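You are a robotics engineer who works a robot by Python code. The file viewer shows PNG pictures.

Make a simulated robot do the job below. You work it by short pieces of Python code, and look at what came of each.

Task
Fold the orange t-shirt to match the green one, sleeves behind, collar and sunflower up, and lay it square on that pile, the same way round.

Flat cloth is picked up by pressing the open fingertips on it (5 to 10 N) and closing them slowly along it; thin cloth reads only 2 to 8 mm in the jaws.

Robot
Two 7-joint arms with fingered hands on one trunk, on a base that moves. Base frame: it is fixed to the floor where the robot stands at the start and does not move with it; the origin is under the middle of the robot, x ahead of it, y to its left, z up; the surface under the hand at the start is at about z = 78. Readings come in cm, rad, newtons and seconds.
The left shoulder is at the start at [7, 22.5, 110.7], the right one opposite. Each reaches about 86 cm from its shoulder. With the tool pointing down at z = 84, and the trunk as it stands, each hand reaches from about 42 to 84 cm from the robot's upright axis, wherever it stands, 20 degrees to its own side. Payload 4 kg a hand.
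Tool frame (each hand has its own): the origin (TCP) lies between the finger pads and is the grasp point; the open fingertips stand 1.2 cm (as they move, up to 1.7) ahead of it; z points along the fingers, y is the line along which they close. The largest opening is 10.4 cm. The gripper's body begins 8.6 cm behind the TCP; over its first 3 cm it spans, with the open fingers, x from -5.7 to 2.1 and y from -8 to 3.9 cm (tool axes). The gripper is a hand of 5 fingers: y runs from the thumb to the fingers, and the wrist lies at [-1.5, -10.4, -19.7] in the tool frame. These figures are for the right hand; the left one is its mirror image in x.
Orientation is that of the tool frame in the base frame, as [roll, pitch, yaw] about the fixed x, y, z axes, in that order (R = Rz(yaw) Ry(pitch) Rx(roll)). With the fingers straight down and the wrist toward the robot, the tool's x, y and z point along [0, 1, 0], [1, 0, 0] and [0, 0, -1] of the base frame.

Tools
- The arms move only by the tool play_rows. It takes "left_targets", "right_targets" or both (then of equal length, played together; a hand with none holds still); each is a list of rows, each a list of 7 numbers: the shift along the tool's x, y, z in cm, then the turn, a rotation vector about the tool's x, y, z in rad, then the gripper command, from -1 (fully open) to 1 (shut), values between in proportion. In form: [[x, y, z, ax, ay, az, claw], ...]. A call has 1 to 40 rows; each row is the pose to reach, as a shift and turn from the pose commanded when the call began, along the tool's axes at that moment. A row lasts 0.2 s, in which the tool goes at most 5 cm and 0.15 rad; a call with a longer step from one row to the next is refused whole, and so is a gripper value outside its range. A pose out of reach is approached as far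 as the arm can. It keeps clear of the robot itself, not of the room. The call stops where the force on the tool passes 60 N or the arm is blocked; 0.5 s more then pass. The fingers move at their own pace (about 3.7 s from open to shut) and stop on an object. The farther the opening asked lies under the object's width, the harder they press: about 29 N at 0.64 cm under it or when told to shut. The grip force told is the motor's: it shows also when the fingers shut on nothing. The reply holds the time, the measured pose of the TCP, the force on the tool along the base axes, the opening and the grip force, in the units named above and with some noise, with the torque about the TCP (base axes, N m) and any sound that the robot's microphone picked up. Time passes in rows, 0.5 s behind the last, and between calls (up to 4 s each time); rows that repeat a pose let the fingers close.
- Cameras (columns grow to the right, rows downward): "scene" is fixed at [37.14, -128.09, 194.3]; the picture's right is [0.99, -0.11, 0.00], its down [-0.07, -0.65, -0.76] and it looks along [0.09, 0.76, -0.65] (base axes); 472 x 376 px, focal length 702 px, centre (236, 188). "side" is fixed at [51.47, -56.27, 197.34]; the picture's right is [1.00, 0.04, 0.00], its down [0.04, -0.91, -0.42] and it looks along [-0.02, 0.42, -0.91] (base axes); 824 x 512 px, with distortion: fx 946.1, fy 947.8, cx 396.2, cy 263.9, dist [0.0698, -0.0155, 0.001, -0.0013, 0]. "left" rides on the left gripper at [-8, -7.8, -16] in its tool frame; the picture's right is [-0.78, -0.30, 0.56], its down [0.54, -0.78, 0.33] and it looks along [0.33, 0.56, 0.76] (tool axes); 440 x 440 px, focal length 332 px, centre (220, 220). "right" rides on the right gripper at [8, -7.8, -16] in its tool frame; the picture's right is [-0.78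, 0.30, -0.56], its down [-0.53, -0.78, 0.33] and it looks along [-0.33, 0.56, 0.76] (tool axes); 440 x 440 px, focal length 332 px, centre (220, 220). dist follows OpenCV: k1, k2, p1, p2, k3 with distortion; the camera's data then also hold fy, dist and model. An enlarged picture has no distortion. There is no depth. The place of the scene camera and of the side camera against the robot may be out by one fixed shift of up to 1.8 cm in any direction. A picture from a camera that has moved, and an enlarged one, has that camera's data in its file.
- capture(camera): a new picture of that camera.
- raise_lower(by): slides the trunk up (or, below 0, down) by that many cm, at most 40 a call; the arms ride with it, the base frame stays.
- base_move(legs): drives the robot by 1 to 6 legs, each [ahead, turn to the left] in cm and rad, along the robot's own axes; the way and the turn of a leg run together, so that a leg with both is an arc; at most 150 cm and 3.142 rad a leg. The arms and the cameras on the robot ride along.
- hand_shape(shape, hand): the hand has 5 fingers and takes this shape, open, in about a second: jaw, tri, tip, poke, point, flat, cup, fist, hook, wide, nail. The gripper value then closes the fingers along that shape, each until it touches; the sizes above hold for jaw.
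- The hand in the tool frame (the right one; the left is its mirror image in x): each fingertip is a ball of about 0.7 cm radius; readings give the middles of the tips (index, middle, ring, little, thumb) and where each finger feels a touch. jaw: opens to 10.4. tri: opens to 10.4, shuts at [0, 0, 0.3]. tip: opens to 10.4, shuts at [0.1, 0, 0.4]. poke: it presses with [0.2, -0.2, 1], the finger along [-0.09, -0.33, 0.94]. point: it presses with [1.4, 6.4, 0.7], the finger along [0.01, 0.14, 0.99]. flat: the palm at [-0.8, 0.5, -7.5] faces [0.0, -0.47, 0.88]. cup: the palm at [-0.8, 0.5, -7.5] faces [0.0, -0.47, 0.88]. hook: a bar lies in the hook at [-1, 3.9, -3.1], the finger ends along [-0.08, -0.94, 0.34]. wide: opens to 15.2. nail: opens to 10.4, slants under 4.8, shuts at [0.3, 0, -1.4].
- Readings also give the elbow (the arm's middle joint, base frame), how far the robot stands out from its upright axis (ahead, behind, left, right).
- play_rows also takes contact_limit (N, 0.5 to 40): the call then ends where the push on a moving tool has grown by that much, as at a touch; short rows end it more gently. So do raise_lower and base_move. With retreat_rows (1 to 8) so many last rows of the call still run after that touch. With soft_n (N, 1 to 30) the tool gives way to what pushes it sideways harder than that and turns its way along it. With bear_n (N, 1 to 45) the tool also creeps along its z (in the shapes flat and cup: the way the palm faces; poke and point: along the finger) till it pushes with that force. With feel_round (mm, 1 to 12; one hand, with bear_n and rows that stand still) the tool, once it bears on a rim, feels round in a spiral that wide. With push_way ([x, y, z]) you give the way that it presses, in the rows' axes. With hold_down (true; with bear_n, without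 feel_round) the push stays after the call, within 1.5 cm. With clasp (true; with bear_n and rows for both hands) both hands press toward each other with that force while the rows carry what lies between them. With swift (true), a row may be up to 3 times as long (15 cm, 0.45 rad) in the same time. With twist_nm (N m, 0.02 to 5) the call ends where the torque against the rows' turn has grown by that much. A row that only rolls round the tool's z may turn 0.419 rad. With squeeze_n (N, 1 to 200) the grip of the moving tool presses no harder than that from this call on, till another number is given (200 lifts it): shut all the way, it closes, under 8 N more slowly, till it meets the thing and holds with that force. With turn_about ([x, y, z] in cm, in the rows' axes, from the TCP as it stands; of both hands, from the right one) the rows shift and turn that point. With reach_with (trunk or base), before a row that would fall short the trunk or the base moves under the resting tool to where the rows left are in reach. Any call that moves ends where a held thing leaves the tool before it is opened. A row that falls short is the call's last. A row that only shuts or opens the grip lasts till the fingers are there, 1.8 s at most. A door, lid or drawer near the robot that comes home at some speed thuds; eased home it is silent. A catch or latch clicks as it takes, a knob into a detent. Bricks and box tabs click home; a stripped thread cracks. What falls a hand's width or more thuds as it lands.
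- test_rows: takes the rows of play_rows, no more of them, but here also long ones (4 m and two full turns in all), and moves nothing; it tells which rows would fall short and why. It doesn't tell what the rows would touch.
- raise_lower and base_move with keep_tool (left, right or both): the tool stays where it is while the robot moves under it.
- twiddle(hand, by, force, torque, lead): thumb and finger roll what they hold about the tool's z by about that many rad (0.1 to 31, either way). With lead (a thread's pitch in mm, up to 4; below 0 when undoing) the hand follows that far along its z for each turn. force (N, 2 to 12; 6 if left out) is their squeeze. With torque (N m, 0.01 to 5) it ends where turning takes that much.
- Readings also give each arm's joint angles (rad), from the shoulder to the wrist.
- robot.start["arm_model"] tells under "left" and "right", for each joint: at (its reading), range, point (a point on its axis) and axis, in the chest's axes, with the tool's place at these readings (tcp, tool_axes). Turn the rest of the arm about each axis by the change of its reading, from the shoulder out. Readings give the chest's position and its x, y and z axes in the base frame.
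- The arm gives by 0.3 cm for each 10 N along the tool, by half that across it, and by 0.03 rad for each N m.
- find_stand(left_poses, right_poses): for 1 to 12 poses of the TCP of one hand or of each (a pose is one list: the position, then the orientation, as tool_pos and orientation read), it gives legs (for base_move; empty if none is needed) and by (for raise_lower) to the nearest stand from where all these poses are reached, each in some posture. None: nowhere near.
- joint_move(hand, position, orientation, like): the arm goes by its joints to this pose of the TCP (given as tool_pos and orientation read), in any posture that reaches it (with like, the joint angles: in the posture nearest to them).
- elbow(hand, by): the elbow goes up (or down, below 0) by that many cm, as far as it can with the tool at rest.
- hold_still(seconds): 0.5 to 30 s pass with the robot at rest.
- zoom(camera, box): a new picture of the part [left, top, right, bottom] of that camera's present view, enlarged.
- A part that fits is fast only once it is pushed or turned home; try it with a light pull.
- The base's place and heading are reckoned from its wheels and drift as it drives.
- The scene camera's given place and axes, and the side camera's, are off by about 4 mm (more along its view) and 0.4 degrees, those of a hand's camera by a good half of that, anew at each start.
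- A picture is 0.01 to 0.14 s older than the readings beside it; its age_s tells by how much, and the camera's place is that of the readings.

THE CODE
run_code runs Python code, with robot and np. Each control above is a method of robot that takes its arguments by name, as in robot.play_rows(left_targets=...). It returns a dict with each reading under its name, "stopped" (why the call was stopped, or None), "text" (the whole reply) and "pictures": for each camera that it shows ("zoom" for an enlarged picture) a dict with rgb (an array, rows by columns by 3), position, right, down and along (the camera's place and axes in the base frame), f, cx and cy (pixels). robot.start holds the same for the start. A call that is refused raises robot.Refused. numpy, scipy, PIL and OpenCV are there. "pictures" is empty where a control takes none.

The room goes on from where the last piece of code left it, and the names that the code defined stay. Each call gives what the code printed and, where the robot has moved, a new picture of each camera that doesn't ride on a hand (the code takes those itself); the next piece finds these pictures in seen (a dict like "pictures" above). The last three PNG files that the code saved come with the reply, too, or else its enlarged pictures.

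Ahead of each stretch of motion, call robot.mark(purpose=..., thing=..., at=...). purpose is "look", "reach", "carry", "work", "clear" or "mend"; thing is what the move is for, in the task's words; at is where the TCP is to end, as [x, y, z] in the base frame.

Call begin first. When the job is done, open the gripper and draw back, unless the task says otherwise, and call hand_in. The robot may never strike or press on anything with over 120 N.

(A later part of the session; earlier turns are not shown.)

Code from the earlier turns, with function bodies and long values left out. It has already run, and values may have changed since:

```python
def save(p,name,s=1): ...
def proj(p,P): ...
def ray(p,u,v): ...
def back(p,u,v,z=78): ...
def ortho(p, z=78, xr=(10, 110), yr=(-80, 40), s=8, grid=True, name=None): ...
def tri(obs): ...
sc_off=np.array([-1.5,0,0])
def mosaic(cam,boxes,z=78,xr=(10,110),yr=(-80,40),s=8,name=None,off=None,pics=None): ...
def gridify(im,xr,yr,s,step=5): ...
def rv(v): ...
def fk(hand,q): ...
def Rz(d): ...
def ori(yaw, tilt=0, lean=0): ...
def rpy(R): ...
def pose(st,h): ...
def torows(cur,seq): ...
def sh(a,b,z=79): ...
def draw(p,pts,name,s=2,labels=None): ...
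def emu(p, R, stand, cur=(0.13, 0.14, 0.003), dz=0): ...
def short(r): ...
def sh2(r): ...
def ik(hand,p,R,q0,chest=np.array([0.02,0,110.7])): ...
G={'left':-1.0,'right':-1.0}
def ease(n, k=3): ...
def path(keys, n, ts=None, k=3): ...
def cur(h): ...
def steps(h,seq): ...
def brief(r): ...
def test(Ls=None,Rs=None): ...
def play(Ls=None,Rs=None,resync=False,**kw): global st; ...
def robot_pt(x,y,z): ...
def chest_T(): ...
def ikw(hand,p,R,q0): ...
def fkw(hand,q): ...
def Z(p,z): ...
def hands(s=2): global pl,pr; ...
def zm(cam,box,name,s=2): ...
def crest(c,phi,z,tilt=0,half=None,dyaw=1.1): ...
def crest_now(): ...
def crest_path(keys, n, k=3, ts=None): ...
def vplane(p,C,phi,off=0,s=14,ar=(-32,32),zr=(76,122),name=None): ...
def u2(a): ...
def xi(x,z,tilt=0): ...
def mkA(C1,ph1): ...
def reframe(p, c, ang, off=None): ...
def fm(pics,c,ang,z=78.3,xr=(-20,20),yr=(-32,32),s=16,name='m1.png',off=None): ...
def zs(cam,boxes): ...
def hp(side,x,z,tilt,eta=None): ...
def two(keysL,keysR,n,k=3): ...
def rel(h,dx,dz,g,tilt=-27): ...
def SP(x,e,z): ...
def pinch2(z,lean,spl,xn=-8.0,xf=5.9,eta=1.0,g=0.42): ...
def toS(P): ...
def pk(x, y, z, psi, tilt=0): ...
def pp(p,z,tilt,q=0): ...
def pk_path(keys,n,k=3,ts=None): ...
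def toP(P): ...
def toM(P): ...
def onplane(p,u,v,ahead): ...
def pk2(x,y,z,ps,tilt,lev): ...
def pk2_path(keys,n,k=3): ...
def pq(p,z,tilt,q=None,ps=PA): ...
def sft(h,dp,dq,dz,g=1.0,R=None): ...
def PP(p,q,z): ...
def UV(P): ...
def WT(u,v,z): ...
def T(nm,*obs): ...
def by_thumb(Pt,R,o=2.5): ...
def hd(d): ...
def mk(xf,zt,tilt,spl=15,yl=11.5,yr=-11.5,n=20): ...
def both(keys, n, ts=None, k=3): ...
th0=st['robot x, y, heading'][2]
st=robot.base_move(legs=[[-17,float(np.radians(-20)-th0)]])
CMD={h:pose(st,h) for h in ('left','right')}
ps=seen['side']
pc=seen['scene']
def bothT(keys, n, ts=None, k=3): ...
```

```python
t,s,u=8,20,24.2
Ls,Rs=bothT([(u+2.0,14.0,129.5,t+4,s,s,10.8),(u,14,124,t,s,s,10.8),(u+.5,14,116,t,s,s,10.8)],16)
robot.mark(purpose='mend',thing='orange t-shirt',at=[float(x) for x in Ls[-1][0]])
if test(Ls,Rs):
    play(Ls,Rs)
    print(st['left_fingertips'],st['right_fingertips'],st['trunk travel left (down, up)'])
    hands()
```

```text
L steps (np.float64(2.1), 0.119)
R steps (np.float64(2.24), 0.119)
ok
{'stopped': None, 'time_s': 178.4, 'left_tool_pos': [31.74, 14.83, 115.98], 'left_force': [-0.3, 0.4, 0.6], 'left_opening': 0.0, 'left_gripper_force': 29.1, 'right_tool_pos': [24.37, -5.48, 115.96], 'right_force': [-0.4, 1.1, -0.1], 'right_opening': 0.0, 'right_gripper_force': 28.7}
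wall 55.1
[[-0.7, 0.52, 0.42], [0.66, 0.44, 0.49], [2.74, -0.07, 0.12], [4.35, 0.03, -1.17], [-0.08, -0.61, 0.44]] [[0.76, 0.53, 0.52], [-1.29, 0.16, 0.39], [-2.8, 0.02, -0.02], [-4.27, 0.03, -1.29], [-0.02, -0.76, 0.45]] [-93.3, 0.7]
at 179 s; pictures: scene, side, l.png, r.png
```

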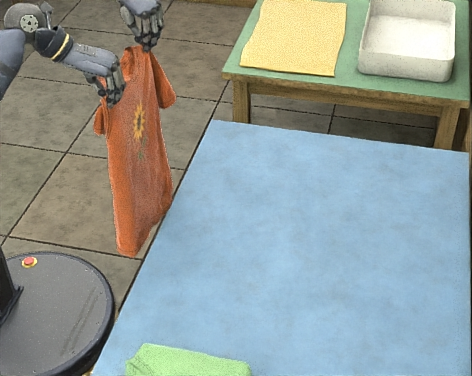

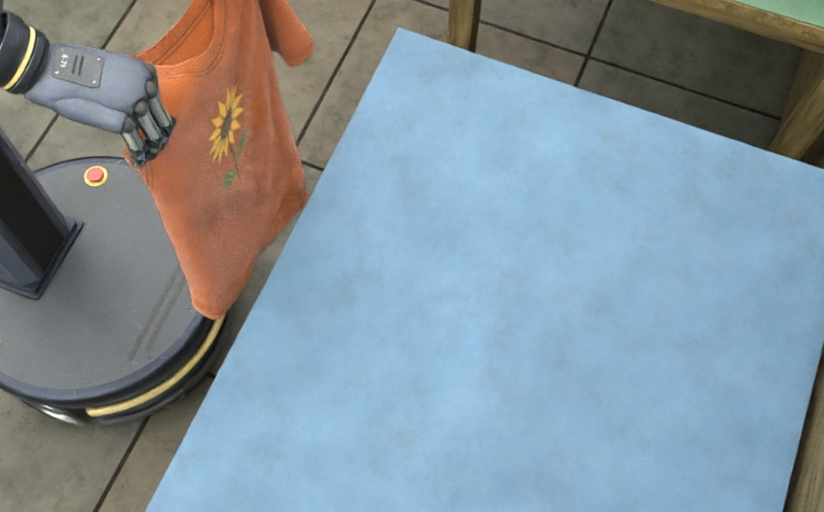

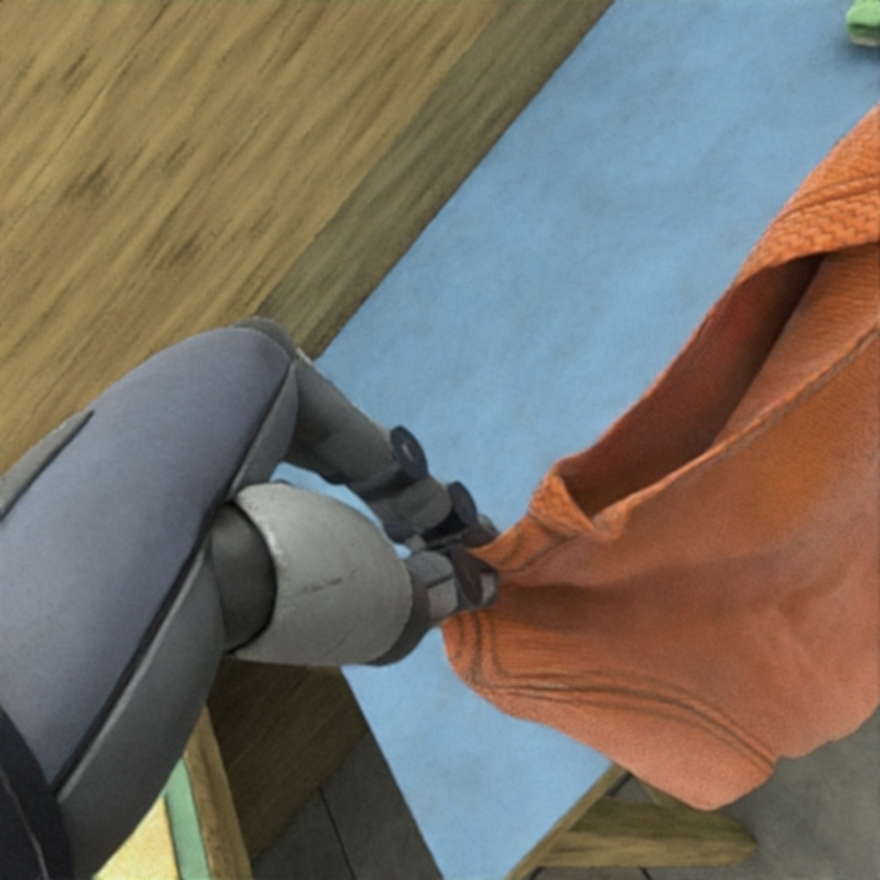

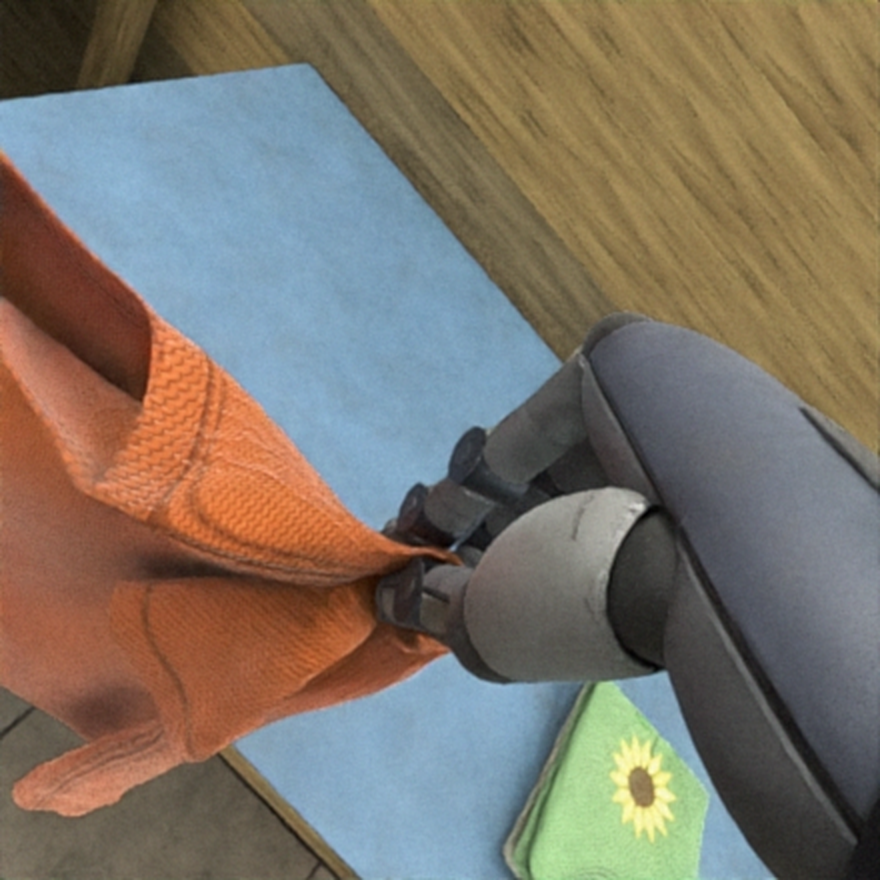

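```python
robot.mark(purpose='mend',thing='orange t-shirt',at=[float(x) for x in WT(37.5,24.8,87)])
st=robot.raise_lower(by=-29); CMD={h:pose(st,h) for h in ('left','right')}; brief(st)
th0=st['robot x, y, heading'][2]
st=robot.base_move(legs=[[13,float(np.radians(-20)-th0)]]); CMD={h:pose(st,h) for h in ('left','right')}; brief(st)
print(st['robot x, y, heading'],UV(st['robot x, y, heading'][:2]+[0]),UV(CMD['left'][0]),UV(CMD['right'][0]))
print(st['left_fingertips'],st['right_fingertips'],st['trunk travel left (down, up)'])
hands()
```

```text
{'stopped': None, 'time_s': 182.9, 'left_tool_pos': [31.69, 14.78, 87.07], 'left_force': [0.6, 0.4, -0.6], 'left_opening': 0.0, 'left_gripper_force': 28.3, 'right_tool_pos': [24.31, -5.52, 87.01], 'right_force': [-0.1, 1.2, -0.6], 'right_opening': 0.0, 'right_gripper_force': 28.8}
{'stopped': None, 'time_s': 184.9, 'left_tool_pos': [44.11, 9.17, 87.02], 'left_force': [-0.3, 0.1, -0.4], 'left_opening': 0.0, 'left_gripper_force': 28.7, 'right_tool_pos': [36.19, -10.93, 87.01], 'right_force': [0.0, 0.6, -0.3], 'right_opening': 0.0, 'right_gripper_force': 29.1}
[-0.5, 13.58, -0.347] [-5.1 12.6] [38.3 23.7] [37.7  2.1]
[[-0.7, 0.52, 0.42], [0.66, 0.44, 0.49], [2.74, -0.07, 0.12], [4.35, 0.03, -1.17], [-0.08, -0.61, 0.44]] [[0.76, 0.53, 0.52], [-1.29, 0.16, 0.39], [-2.8, 0.02, -0.02], [-4.27, 0.03, -1.29], [-0.02, -0.76, 0.45]] [-64.3, 29.7]
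at 185 s; pictures: scene, side, l.png, r.png
```

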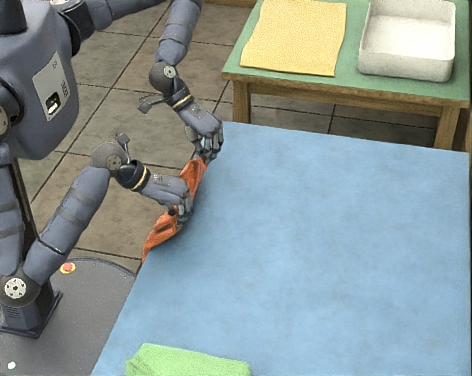

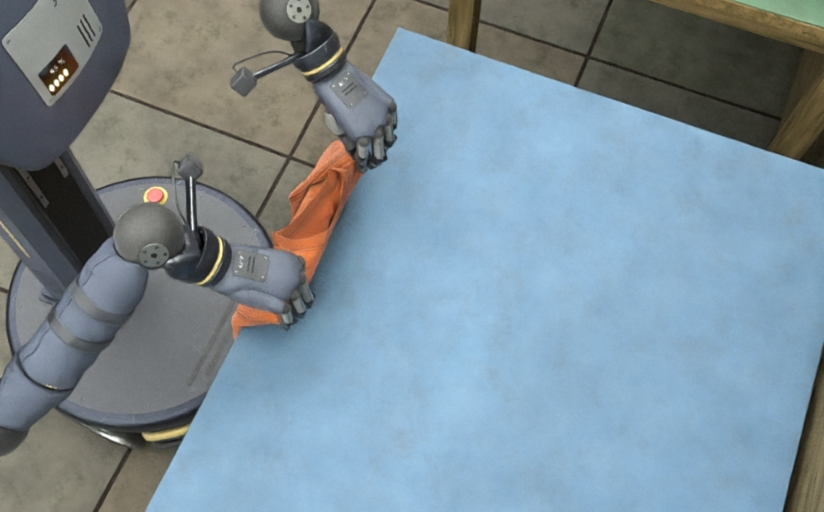

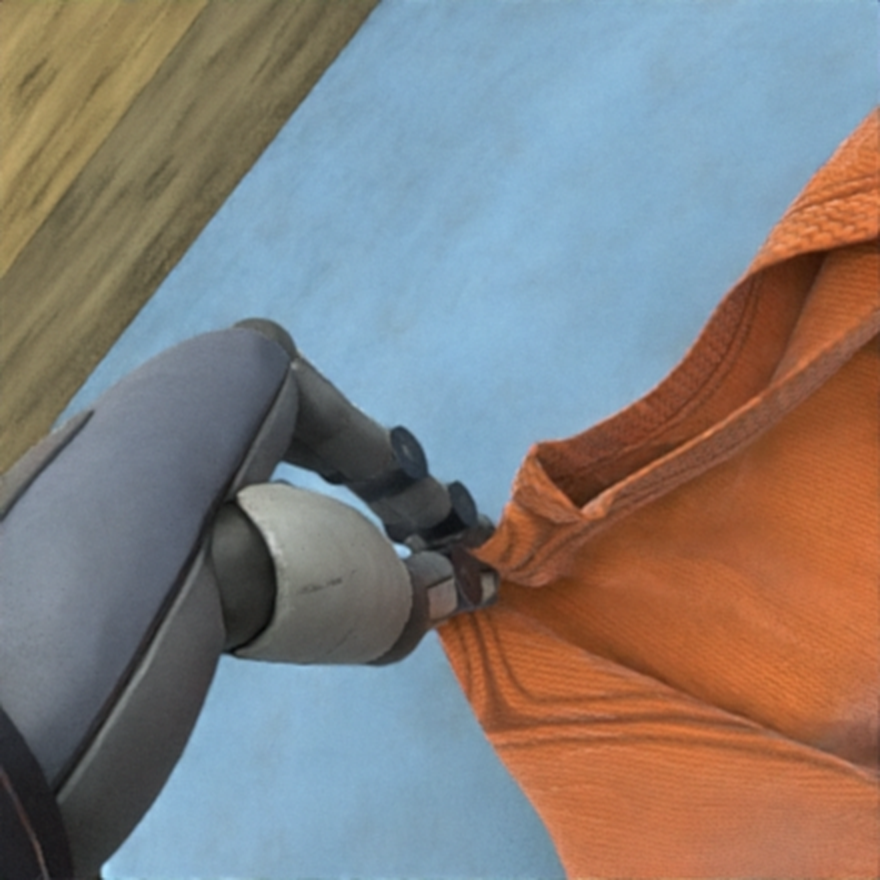

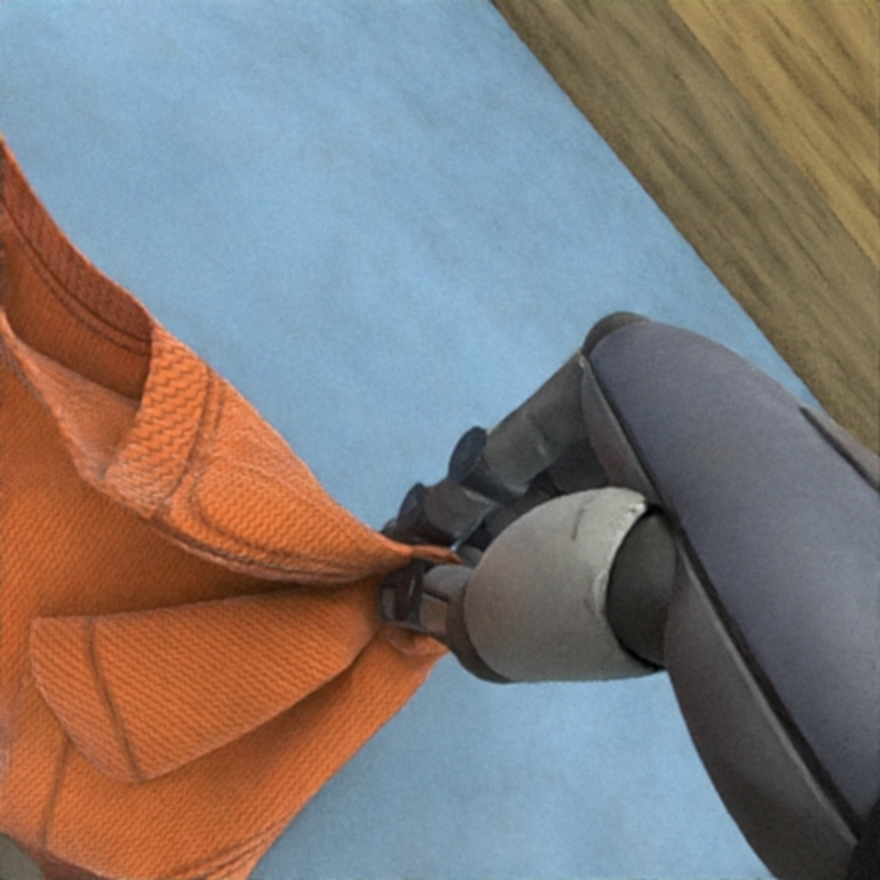

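```python
Ls,Rs=bothT([(66,12.9,84.5,5,20,20,10.8)],16)
robot.mark(purpose='mend',thing='orange t-shirt',at=[float(x) for x in Ls[-1][0]])
if test(Ls,Rs):
    play(Ls,Rs)
    print(st['left_fingertips'],st['right_fingertips'],st['trunk travel left (down, up)'])
    hands()
    zm('side',[190,100,560,420],'s.png',1)
```

```text
L steps (np.float64(2.14), 0.004)
R steps (np.float64(2.18), 0.005)
ok
{'stopped': None, 'time_s': 189.2, 'left_tool_pos': [70.21, -0.36, 84.49], 'left_force': [-0.4, -0.3, 0.4], 'left_opening': 0.0, 'left_gripper_force': 28.5, 'right_tool_pos': [62.79, -20.58, 84.43], 'right_force': [0.1, 0.6, -0.3], 'right_opening': 0.0, 'right_gripper_force': 29.6}
wall 55.0
[[-0.7, 0.52, 0.42], [0.66, 0.44, 0.49], [2.74, -0.07, 0.12], [4.35, 0.03, -1.17], [-0.08, -0.61, 0.44]] [[0.76, 0.53, 0.52], [-1.29, 0.16, 0.39], [-2.8, 0.02, -0.02], [-4.27, 0.03, -1.29], [-0.02, -0.76, 0.45]] [-64.3, 29.7]
at 190 s; pictures: scene, side, l.png, r.png, s.png
```

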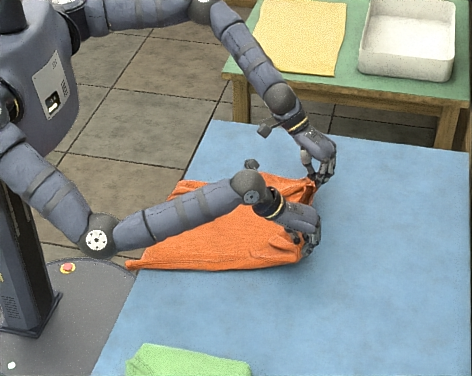

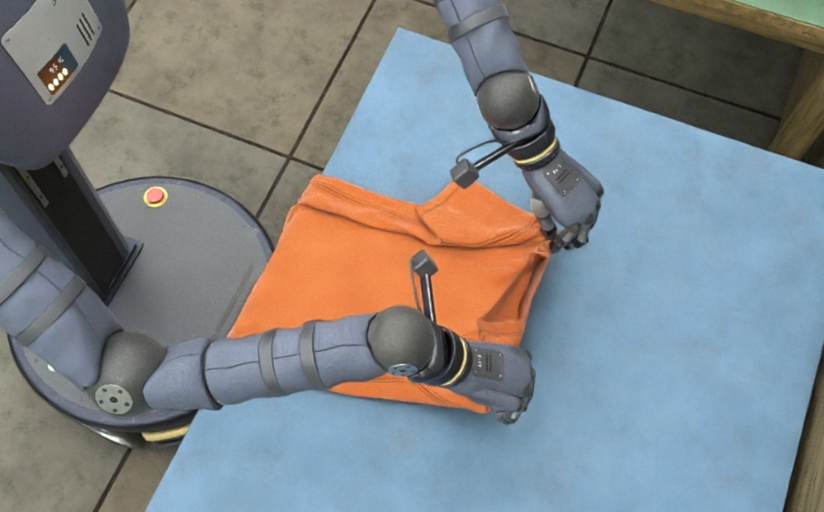

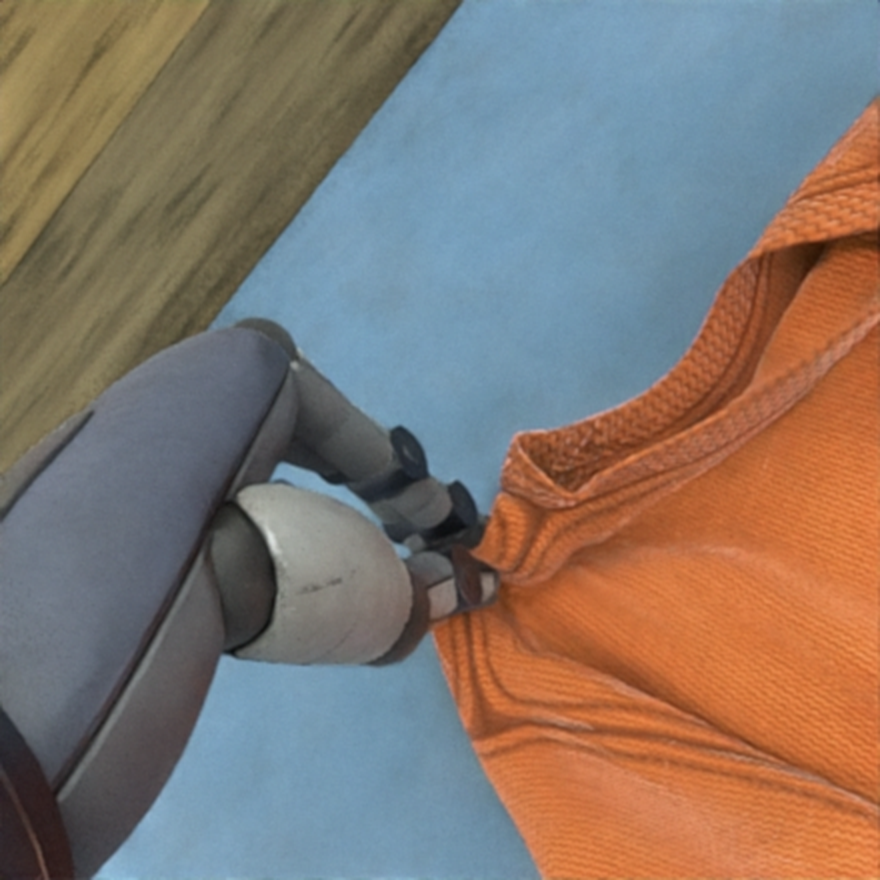

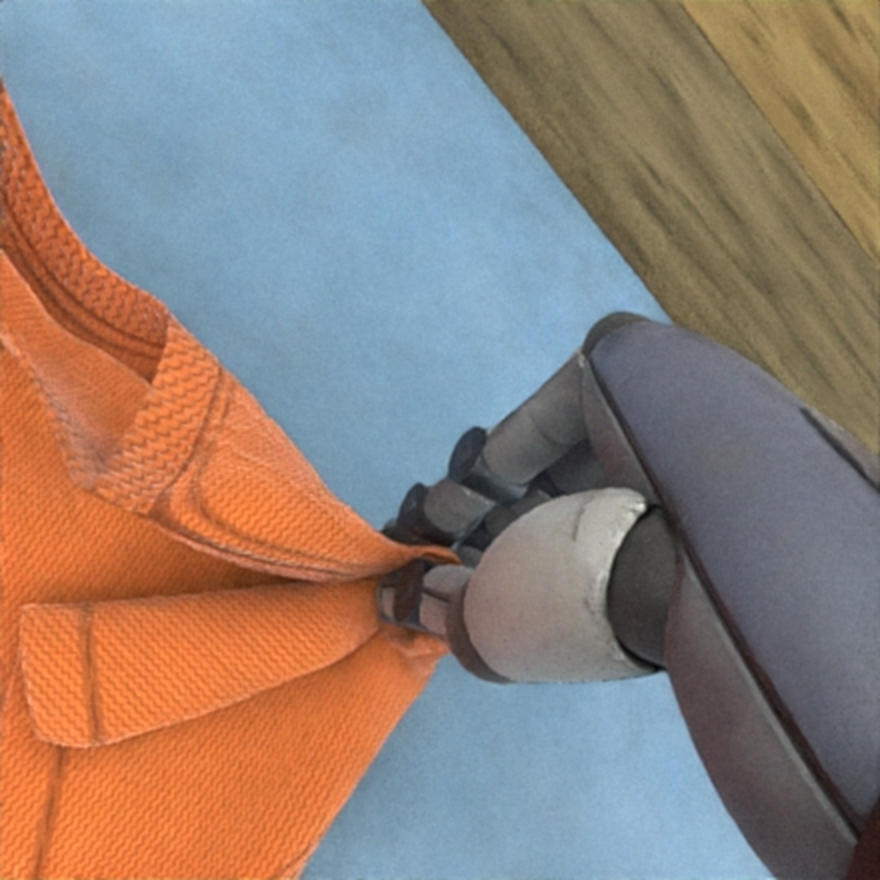

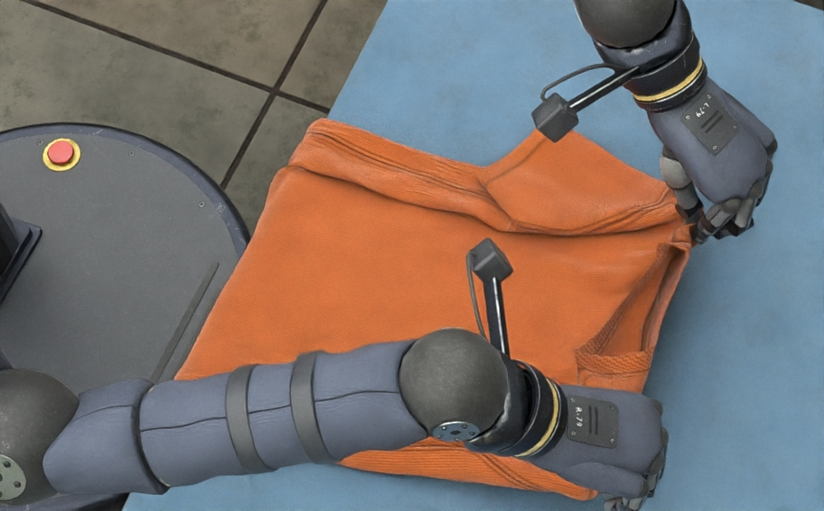

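```python
Ls=path([(*CMD['left'],1),(WT(74.3,23.9,81.3),ori(-40,-3),1)],8)
Rs=path([(*CMD['right'],1),(WT(73.4,1.9,81.3),ori(0,-3),1)],8)
robot.mark(purpose='mend',thing='orange t-shirt',at=[float(x) for x in Ls[-1][0]])
if test(Ls,Rs):
    play(Ls,Rs)
    print(st['left_fingertips'],st['right_fingertips'],st['trunk travel left (down, up)'])
    hands()
    pics=zs('side',[[180,100,420,340],[380,120,620,360],[180,280,420,512],[380,280,620,512]])
    fm(pics,WT(52,13,0)[:2],-20,z=78.5,xr=(-32,30),yr=(-30,30),s=14,name='m1.png')
```

```text
L steps (np.float64(1.78), 0.028)
R steps (np.float64(1.61), 0.028)
{'left hand would fall short': 'row 7, 8 (row 7: the arm is stretched; short by 1.1 cm and 0.017 rad; no clear posture reaches the last pose from here; it does with the base 10.0 cm ahead and 0.0 to the left; with reach_with the robot looks for a place from which the rows are in reach)', 'right hand would fall short': 'row 7, 8 (row 7: the arm is stretched; short by 0.5 cm and 0.0 rad; the last pose is in reach with the trunk moved by -10.0 cm; with reach_with the robot looks for a place from which the rows are in reach)'}
at 190 s; pictures: scene, side
```

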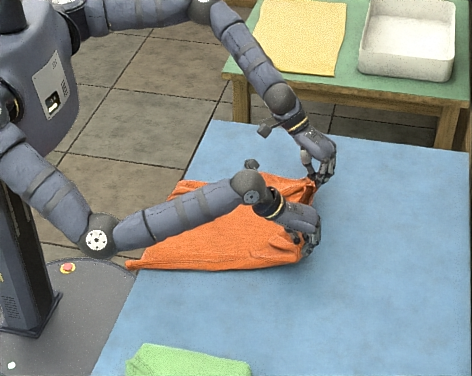

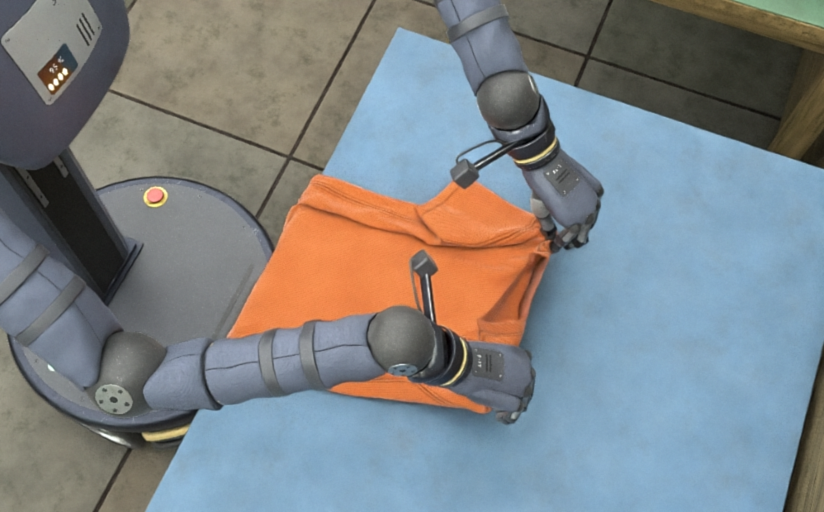

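```python
Ls=path([(*CMD['left'],1),(WT(74.3,23.9,81.3),ori(-35,9),1)],8)
Rs=path([(*CMD['right'],1),(WT(73.4,1.9,81.3),ori(-5,7),1)],8)
robot.mark(purpose='mend',thing='orange t-shirt',at=[float(x) for x in Ls[-1][0]])
if test(Ls,Rs):
    play(Ls,Rs)
    print(st['left_fingertips'],st['right_fingertips'],st['trunk travel left (down, up)'])
    hands()
    pics=zs('side',[[180,100,420,340],[380,120,620,360],[180,280,420,512],[380,280,620,512]])
    fm(pics,WT(52,13,0)[:2],-20,z=78.5,xr=(-32,30),yr=(-30,30),s=14,name='m1.png')
```

```text
L steps (np.float64(1.78), 0.022)
R steps (np.float64(1.61), 0.019)
ok
{'stopped': None, 'time_s': 192.4, 'left_tool_pos': [77.97, -3.0, 81.24], 'left_force': [0.3, -0.3, -0.8], 'left_opening': 0.0, 'left_gripper_force': 29.4, 'right_tool_pos': [69.66, -23.34, 81.25], 'right_force': [-0.3, 1.3, -0.5], 'right_opening': 0.0, 'right_gripper_force': 29.6}
wall 42.1
[[-0.7, 0.52, 0.42], [0.66, 0.44, 0.49], [2.74, -0.07, 0.12], [4.35, 0.03, -1.17], [-0.22, -0.59, 0.38]] [[0.76, 0.53, 0.52], [-1.29, 0.16, 0.39], [-2.8, 0.02, -0.02], [-4.27, 0.03, -1.29], [-0.02, -0.76, 0.45]] [-64.3, 29.7]
at 192 s; pictures: scene, side, l.png, r.png, m1.png
```

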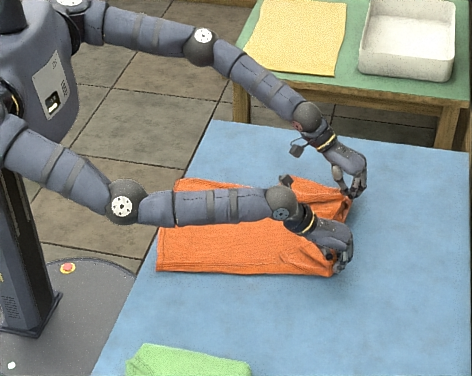

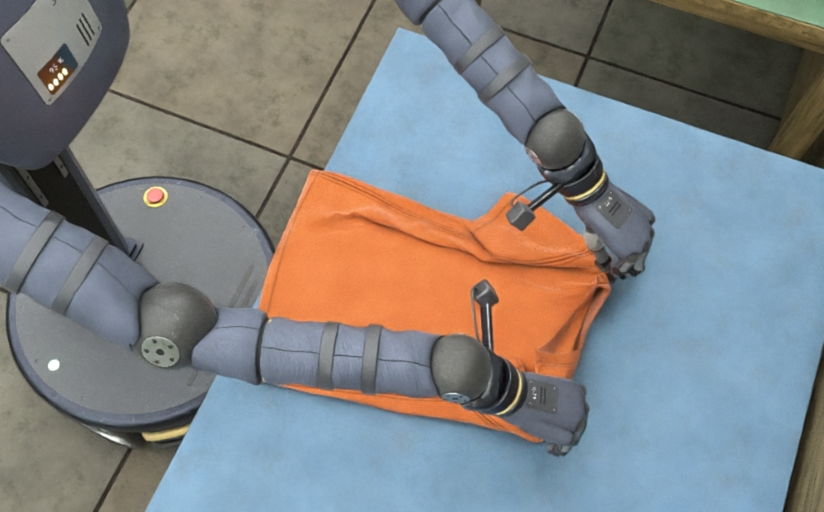

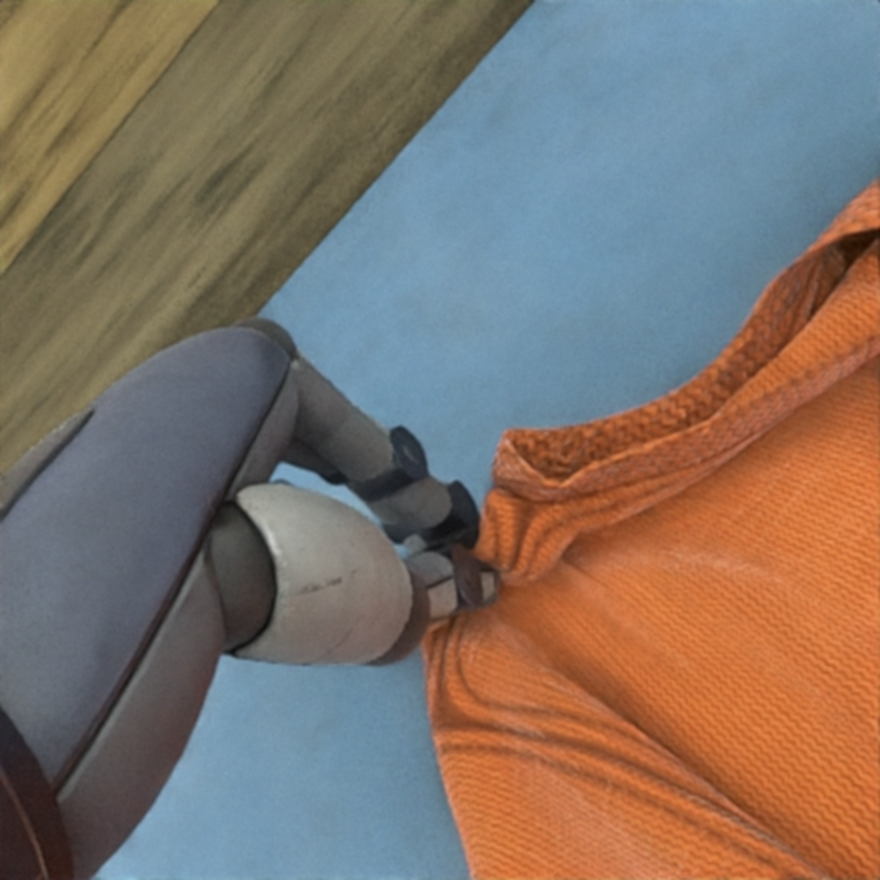

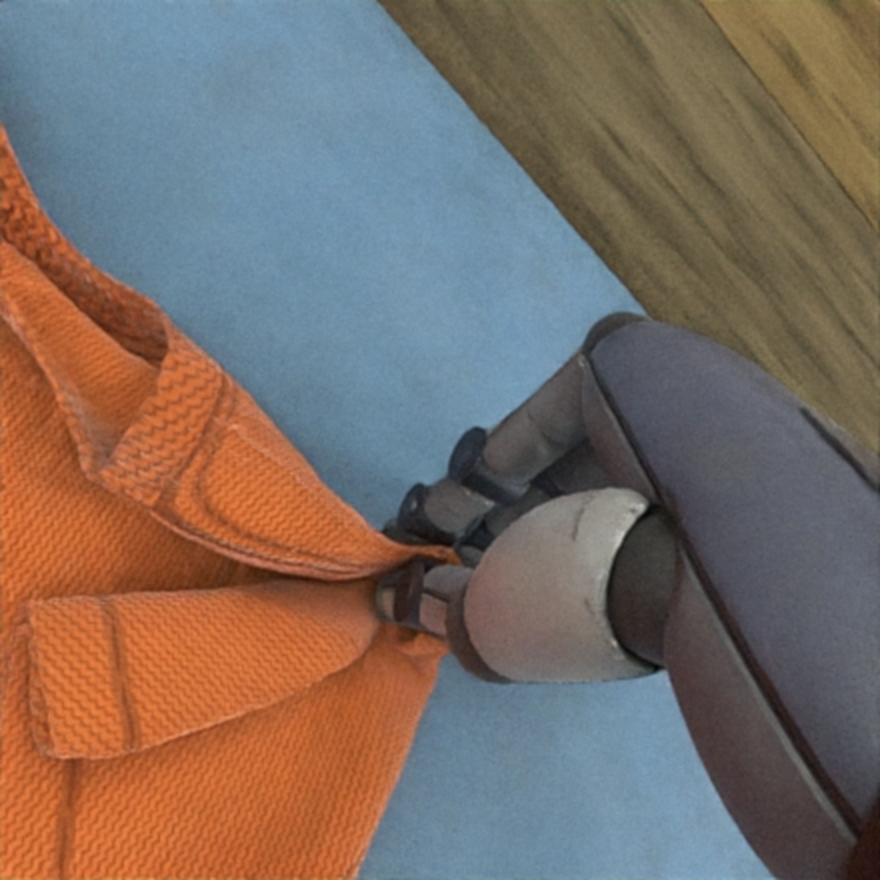

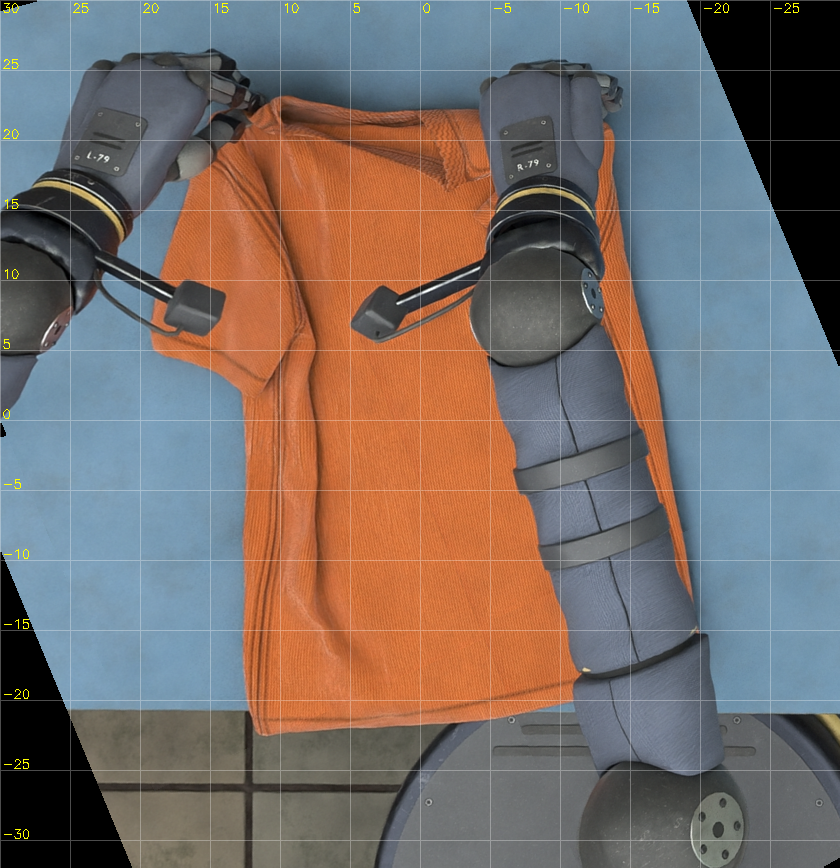

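```python
pl0,Rl0=CMD['left']; pr0,Rr0=CMD['right']
Ls=path([(pl0,Rl0,1),(pl0+[0,0,0.3],Rl0,0.55),(pl0+[0,0,1.0],Rl0,0.3),(pl0+[-1,0.5,7],Rl0,0.2),(WT(66,20,96),ori(-55,5),0.2)],22,ts=[0,.16,.3,.5,1],k=2)
Rs=path([(pr0,Rr0,1),(pr0+[0,0,0.3],Rr0,0.55),(pr0+[0,0,1.0],Rr0,0.3),(pr0+[-1,0,7],Rr0,0.2),(WT(42,-8,93),ori(45,3),0.2)],22,ts=[0,.16,.3,.46,1],k=2)
robot.mark(purpose='clear',thing='orange t-shirt',at=[float(x) for x in Rs[-1][0]])
if test(Ls,Rs):
    play(Ls,Rs)
    hands()
    pics=zs('side',[[180,100,420,340],[380,120,620,360],[180,280,420,512],[380,280,620,512]])
    fm(pics,WT(52,13,0)[:2],-20,z=78.5,xr=(-32,30),yr=(-30,30),s=14,name='m1.png')
```

```text
L steps (np.float64(1.9), 0.036)
R steps (np.float64(4.52), 0.081)
ok
{'stopped': None, 'time_s': 197.7, 'left_tool_pos': [68.93, -3.79, 96.02], 'left_force': [1.9, -0.3, -0.5], 'left_opening': 4.18, 'left_gripper_force': 0.0, 'right_tool_pos': [36.7, -21.93, 92.93], 'right_force': [0.0, 0.1, 0.6], 'right_opening': 4.14, 'right_gripper_force': 0.0}
wall 44.1
at 198 s; pictures: scene, side, l.png, r.png, m1.png
```

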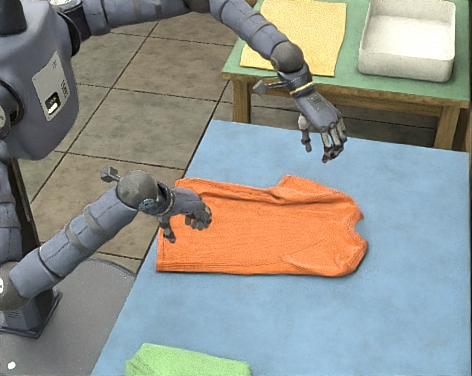

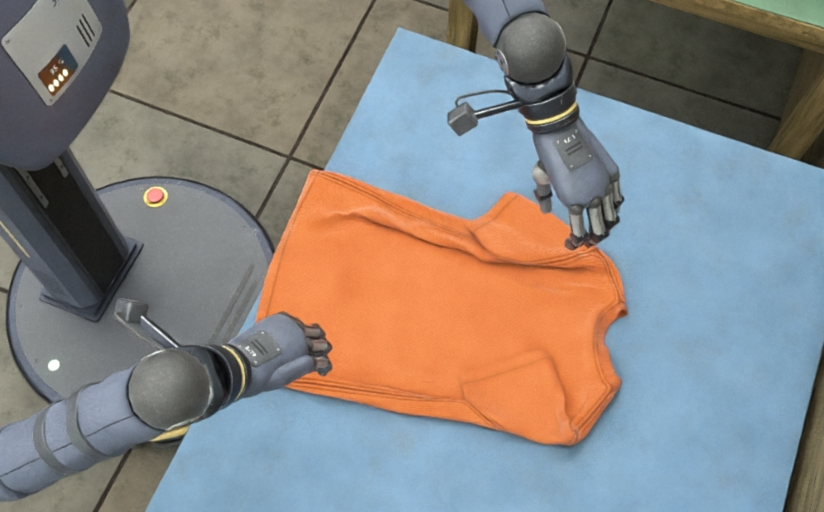

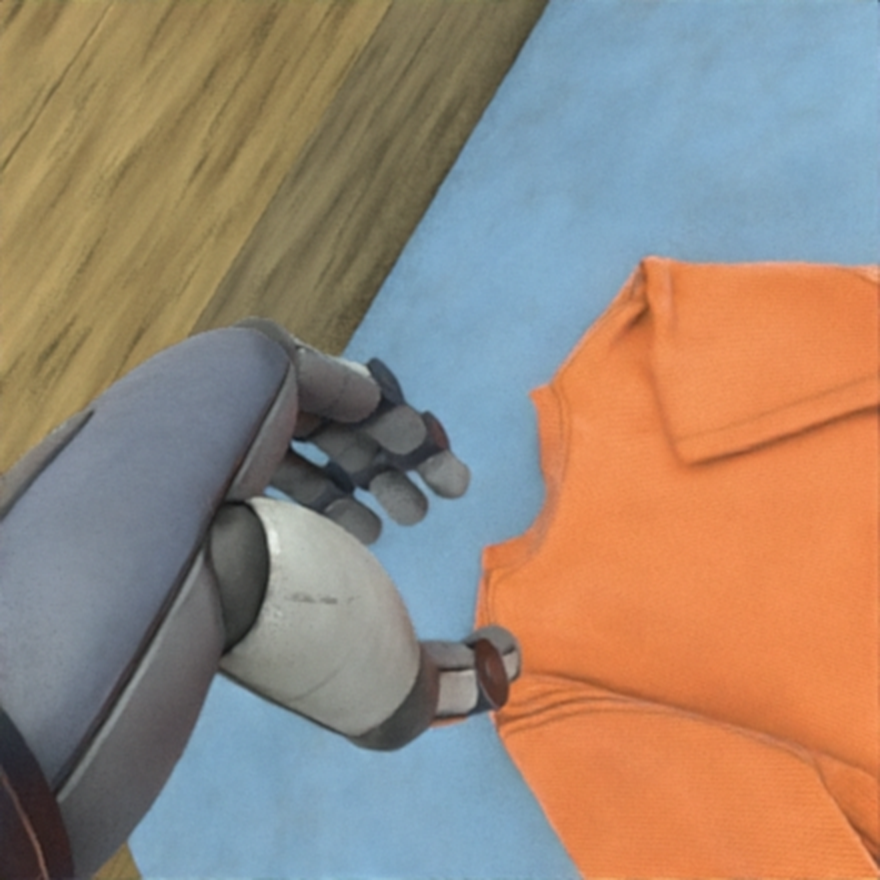

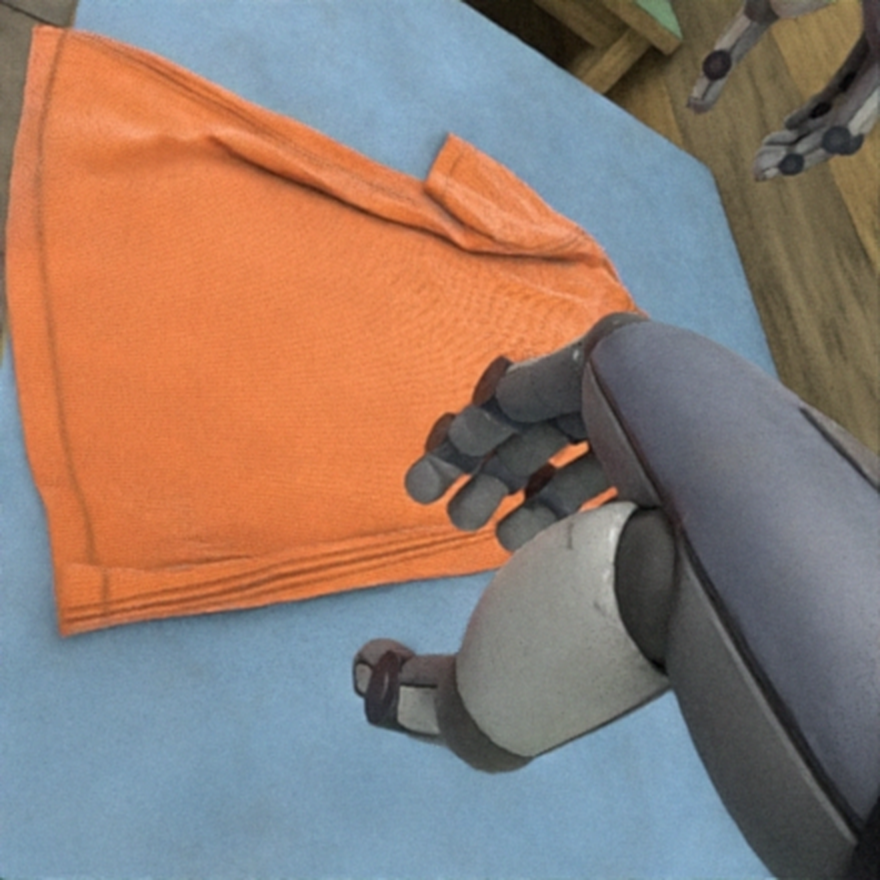

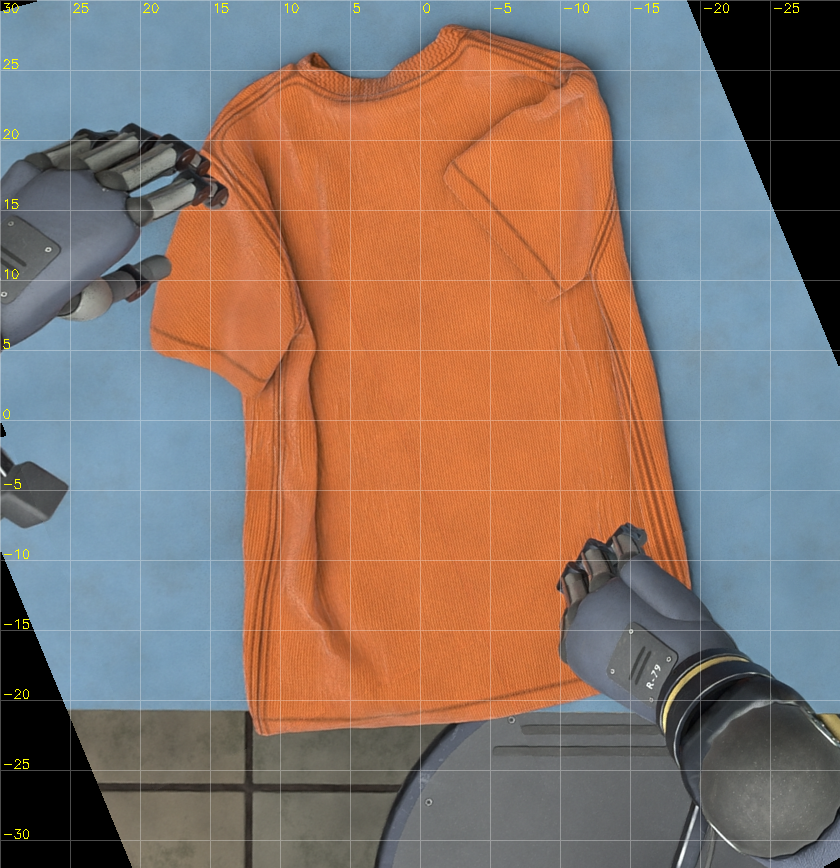

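```python
zl=zm('left',[270,100,440,270],'l.png',2); zr=zm('right',[0,210,170,380],'r.png',2)
zc=zm('scene',[255,200,385,300],'s.png',2)
```

```text
at 198 s; pictures: l.png, r.png, s.png
```

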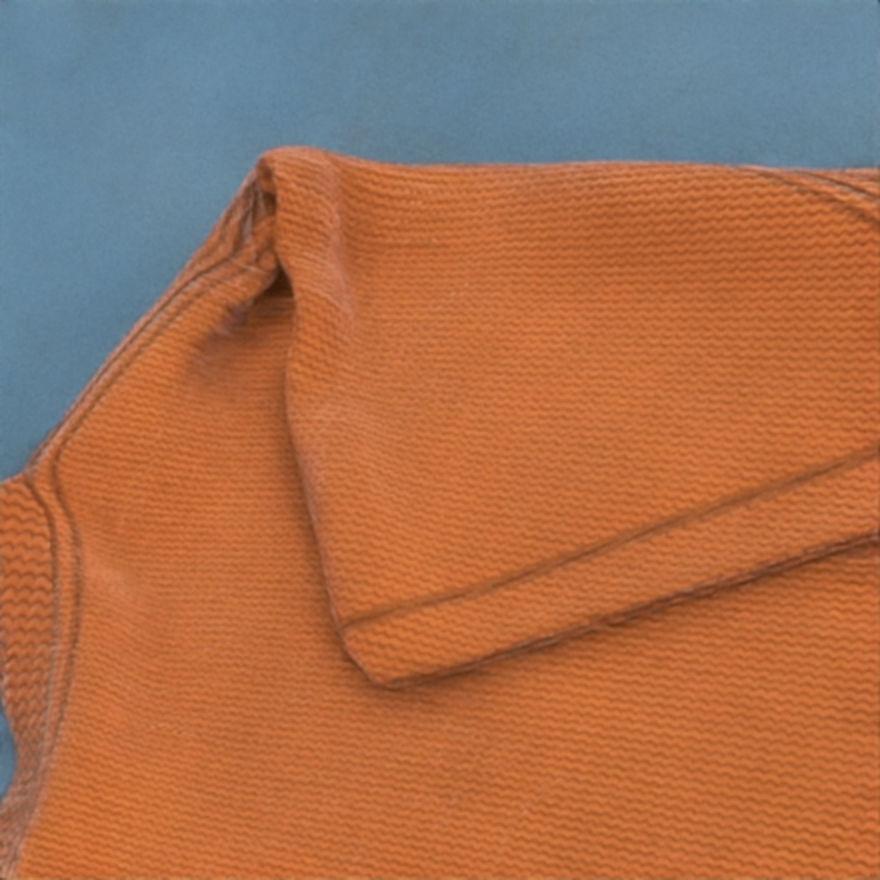

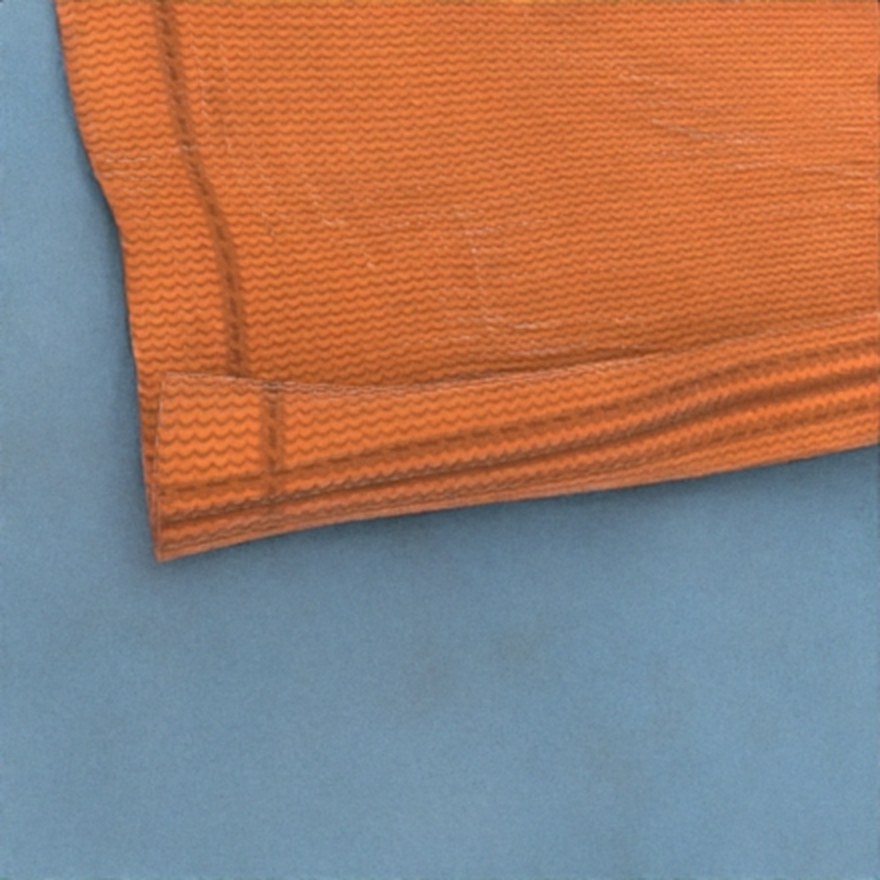

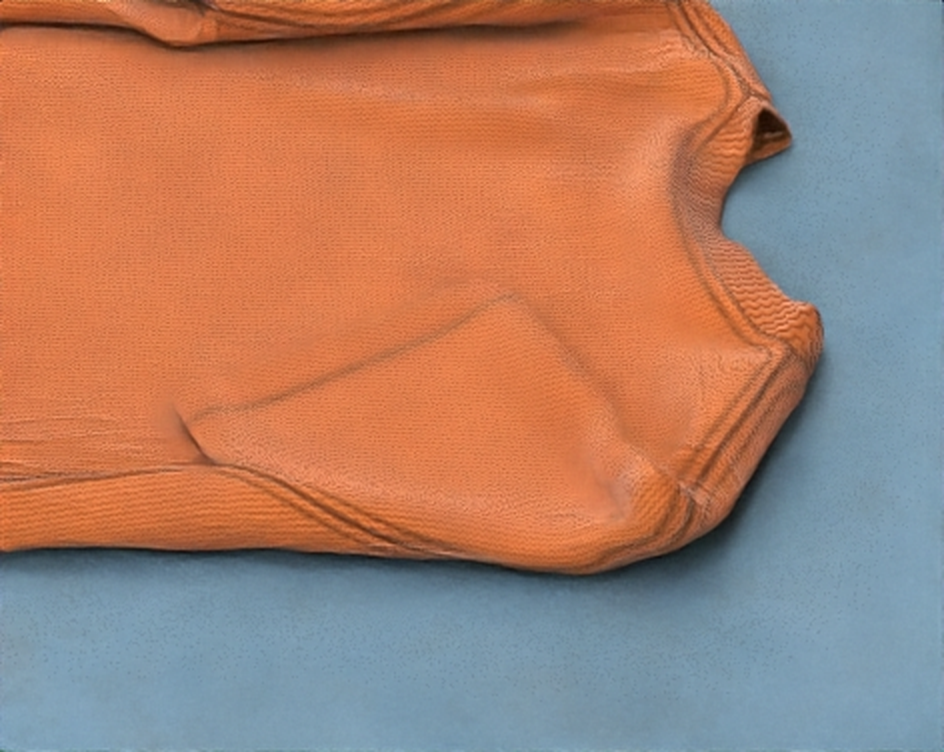

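```python
zsd=zm('side',[450,320,640,460],'m1.png',1); print(zsd['rgb'].shape,zl['rgb'].shape,zc['rgb'].shape)
```

```text
(511, 824, 3) (440, 440, 3) (376, 472, 3)
at 198 s; pictures: m1.png
```

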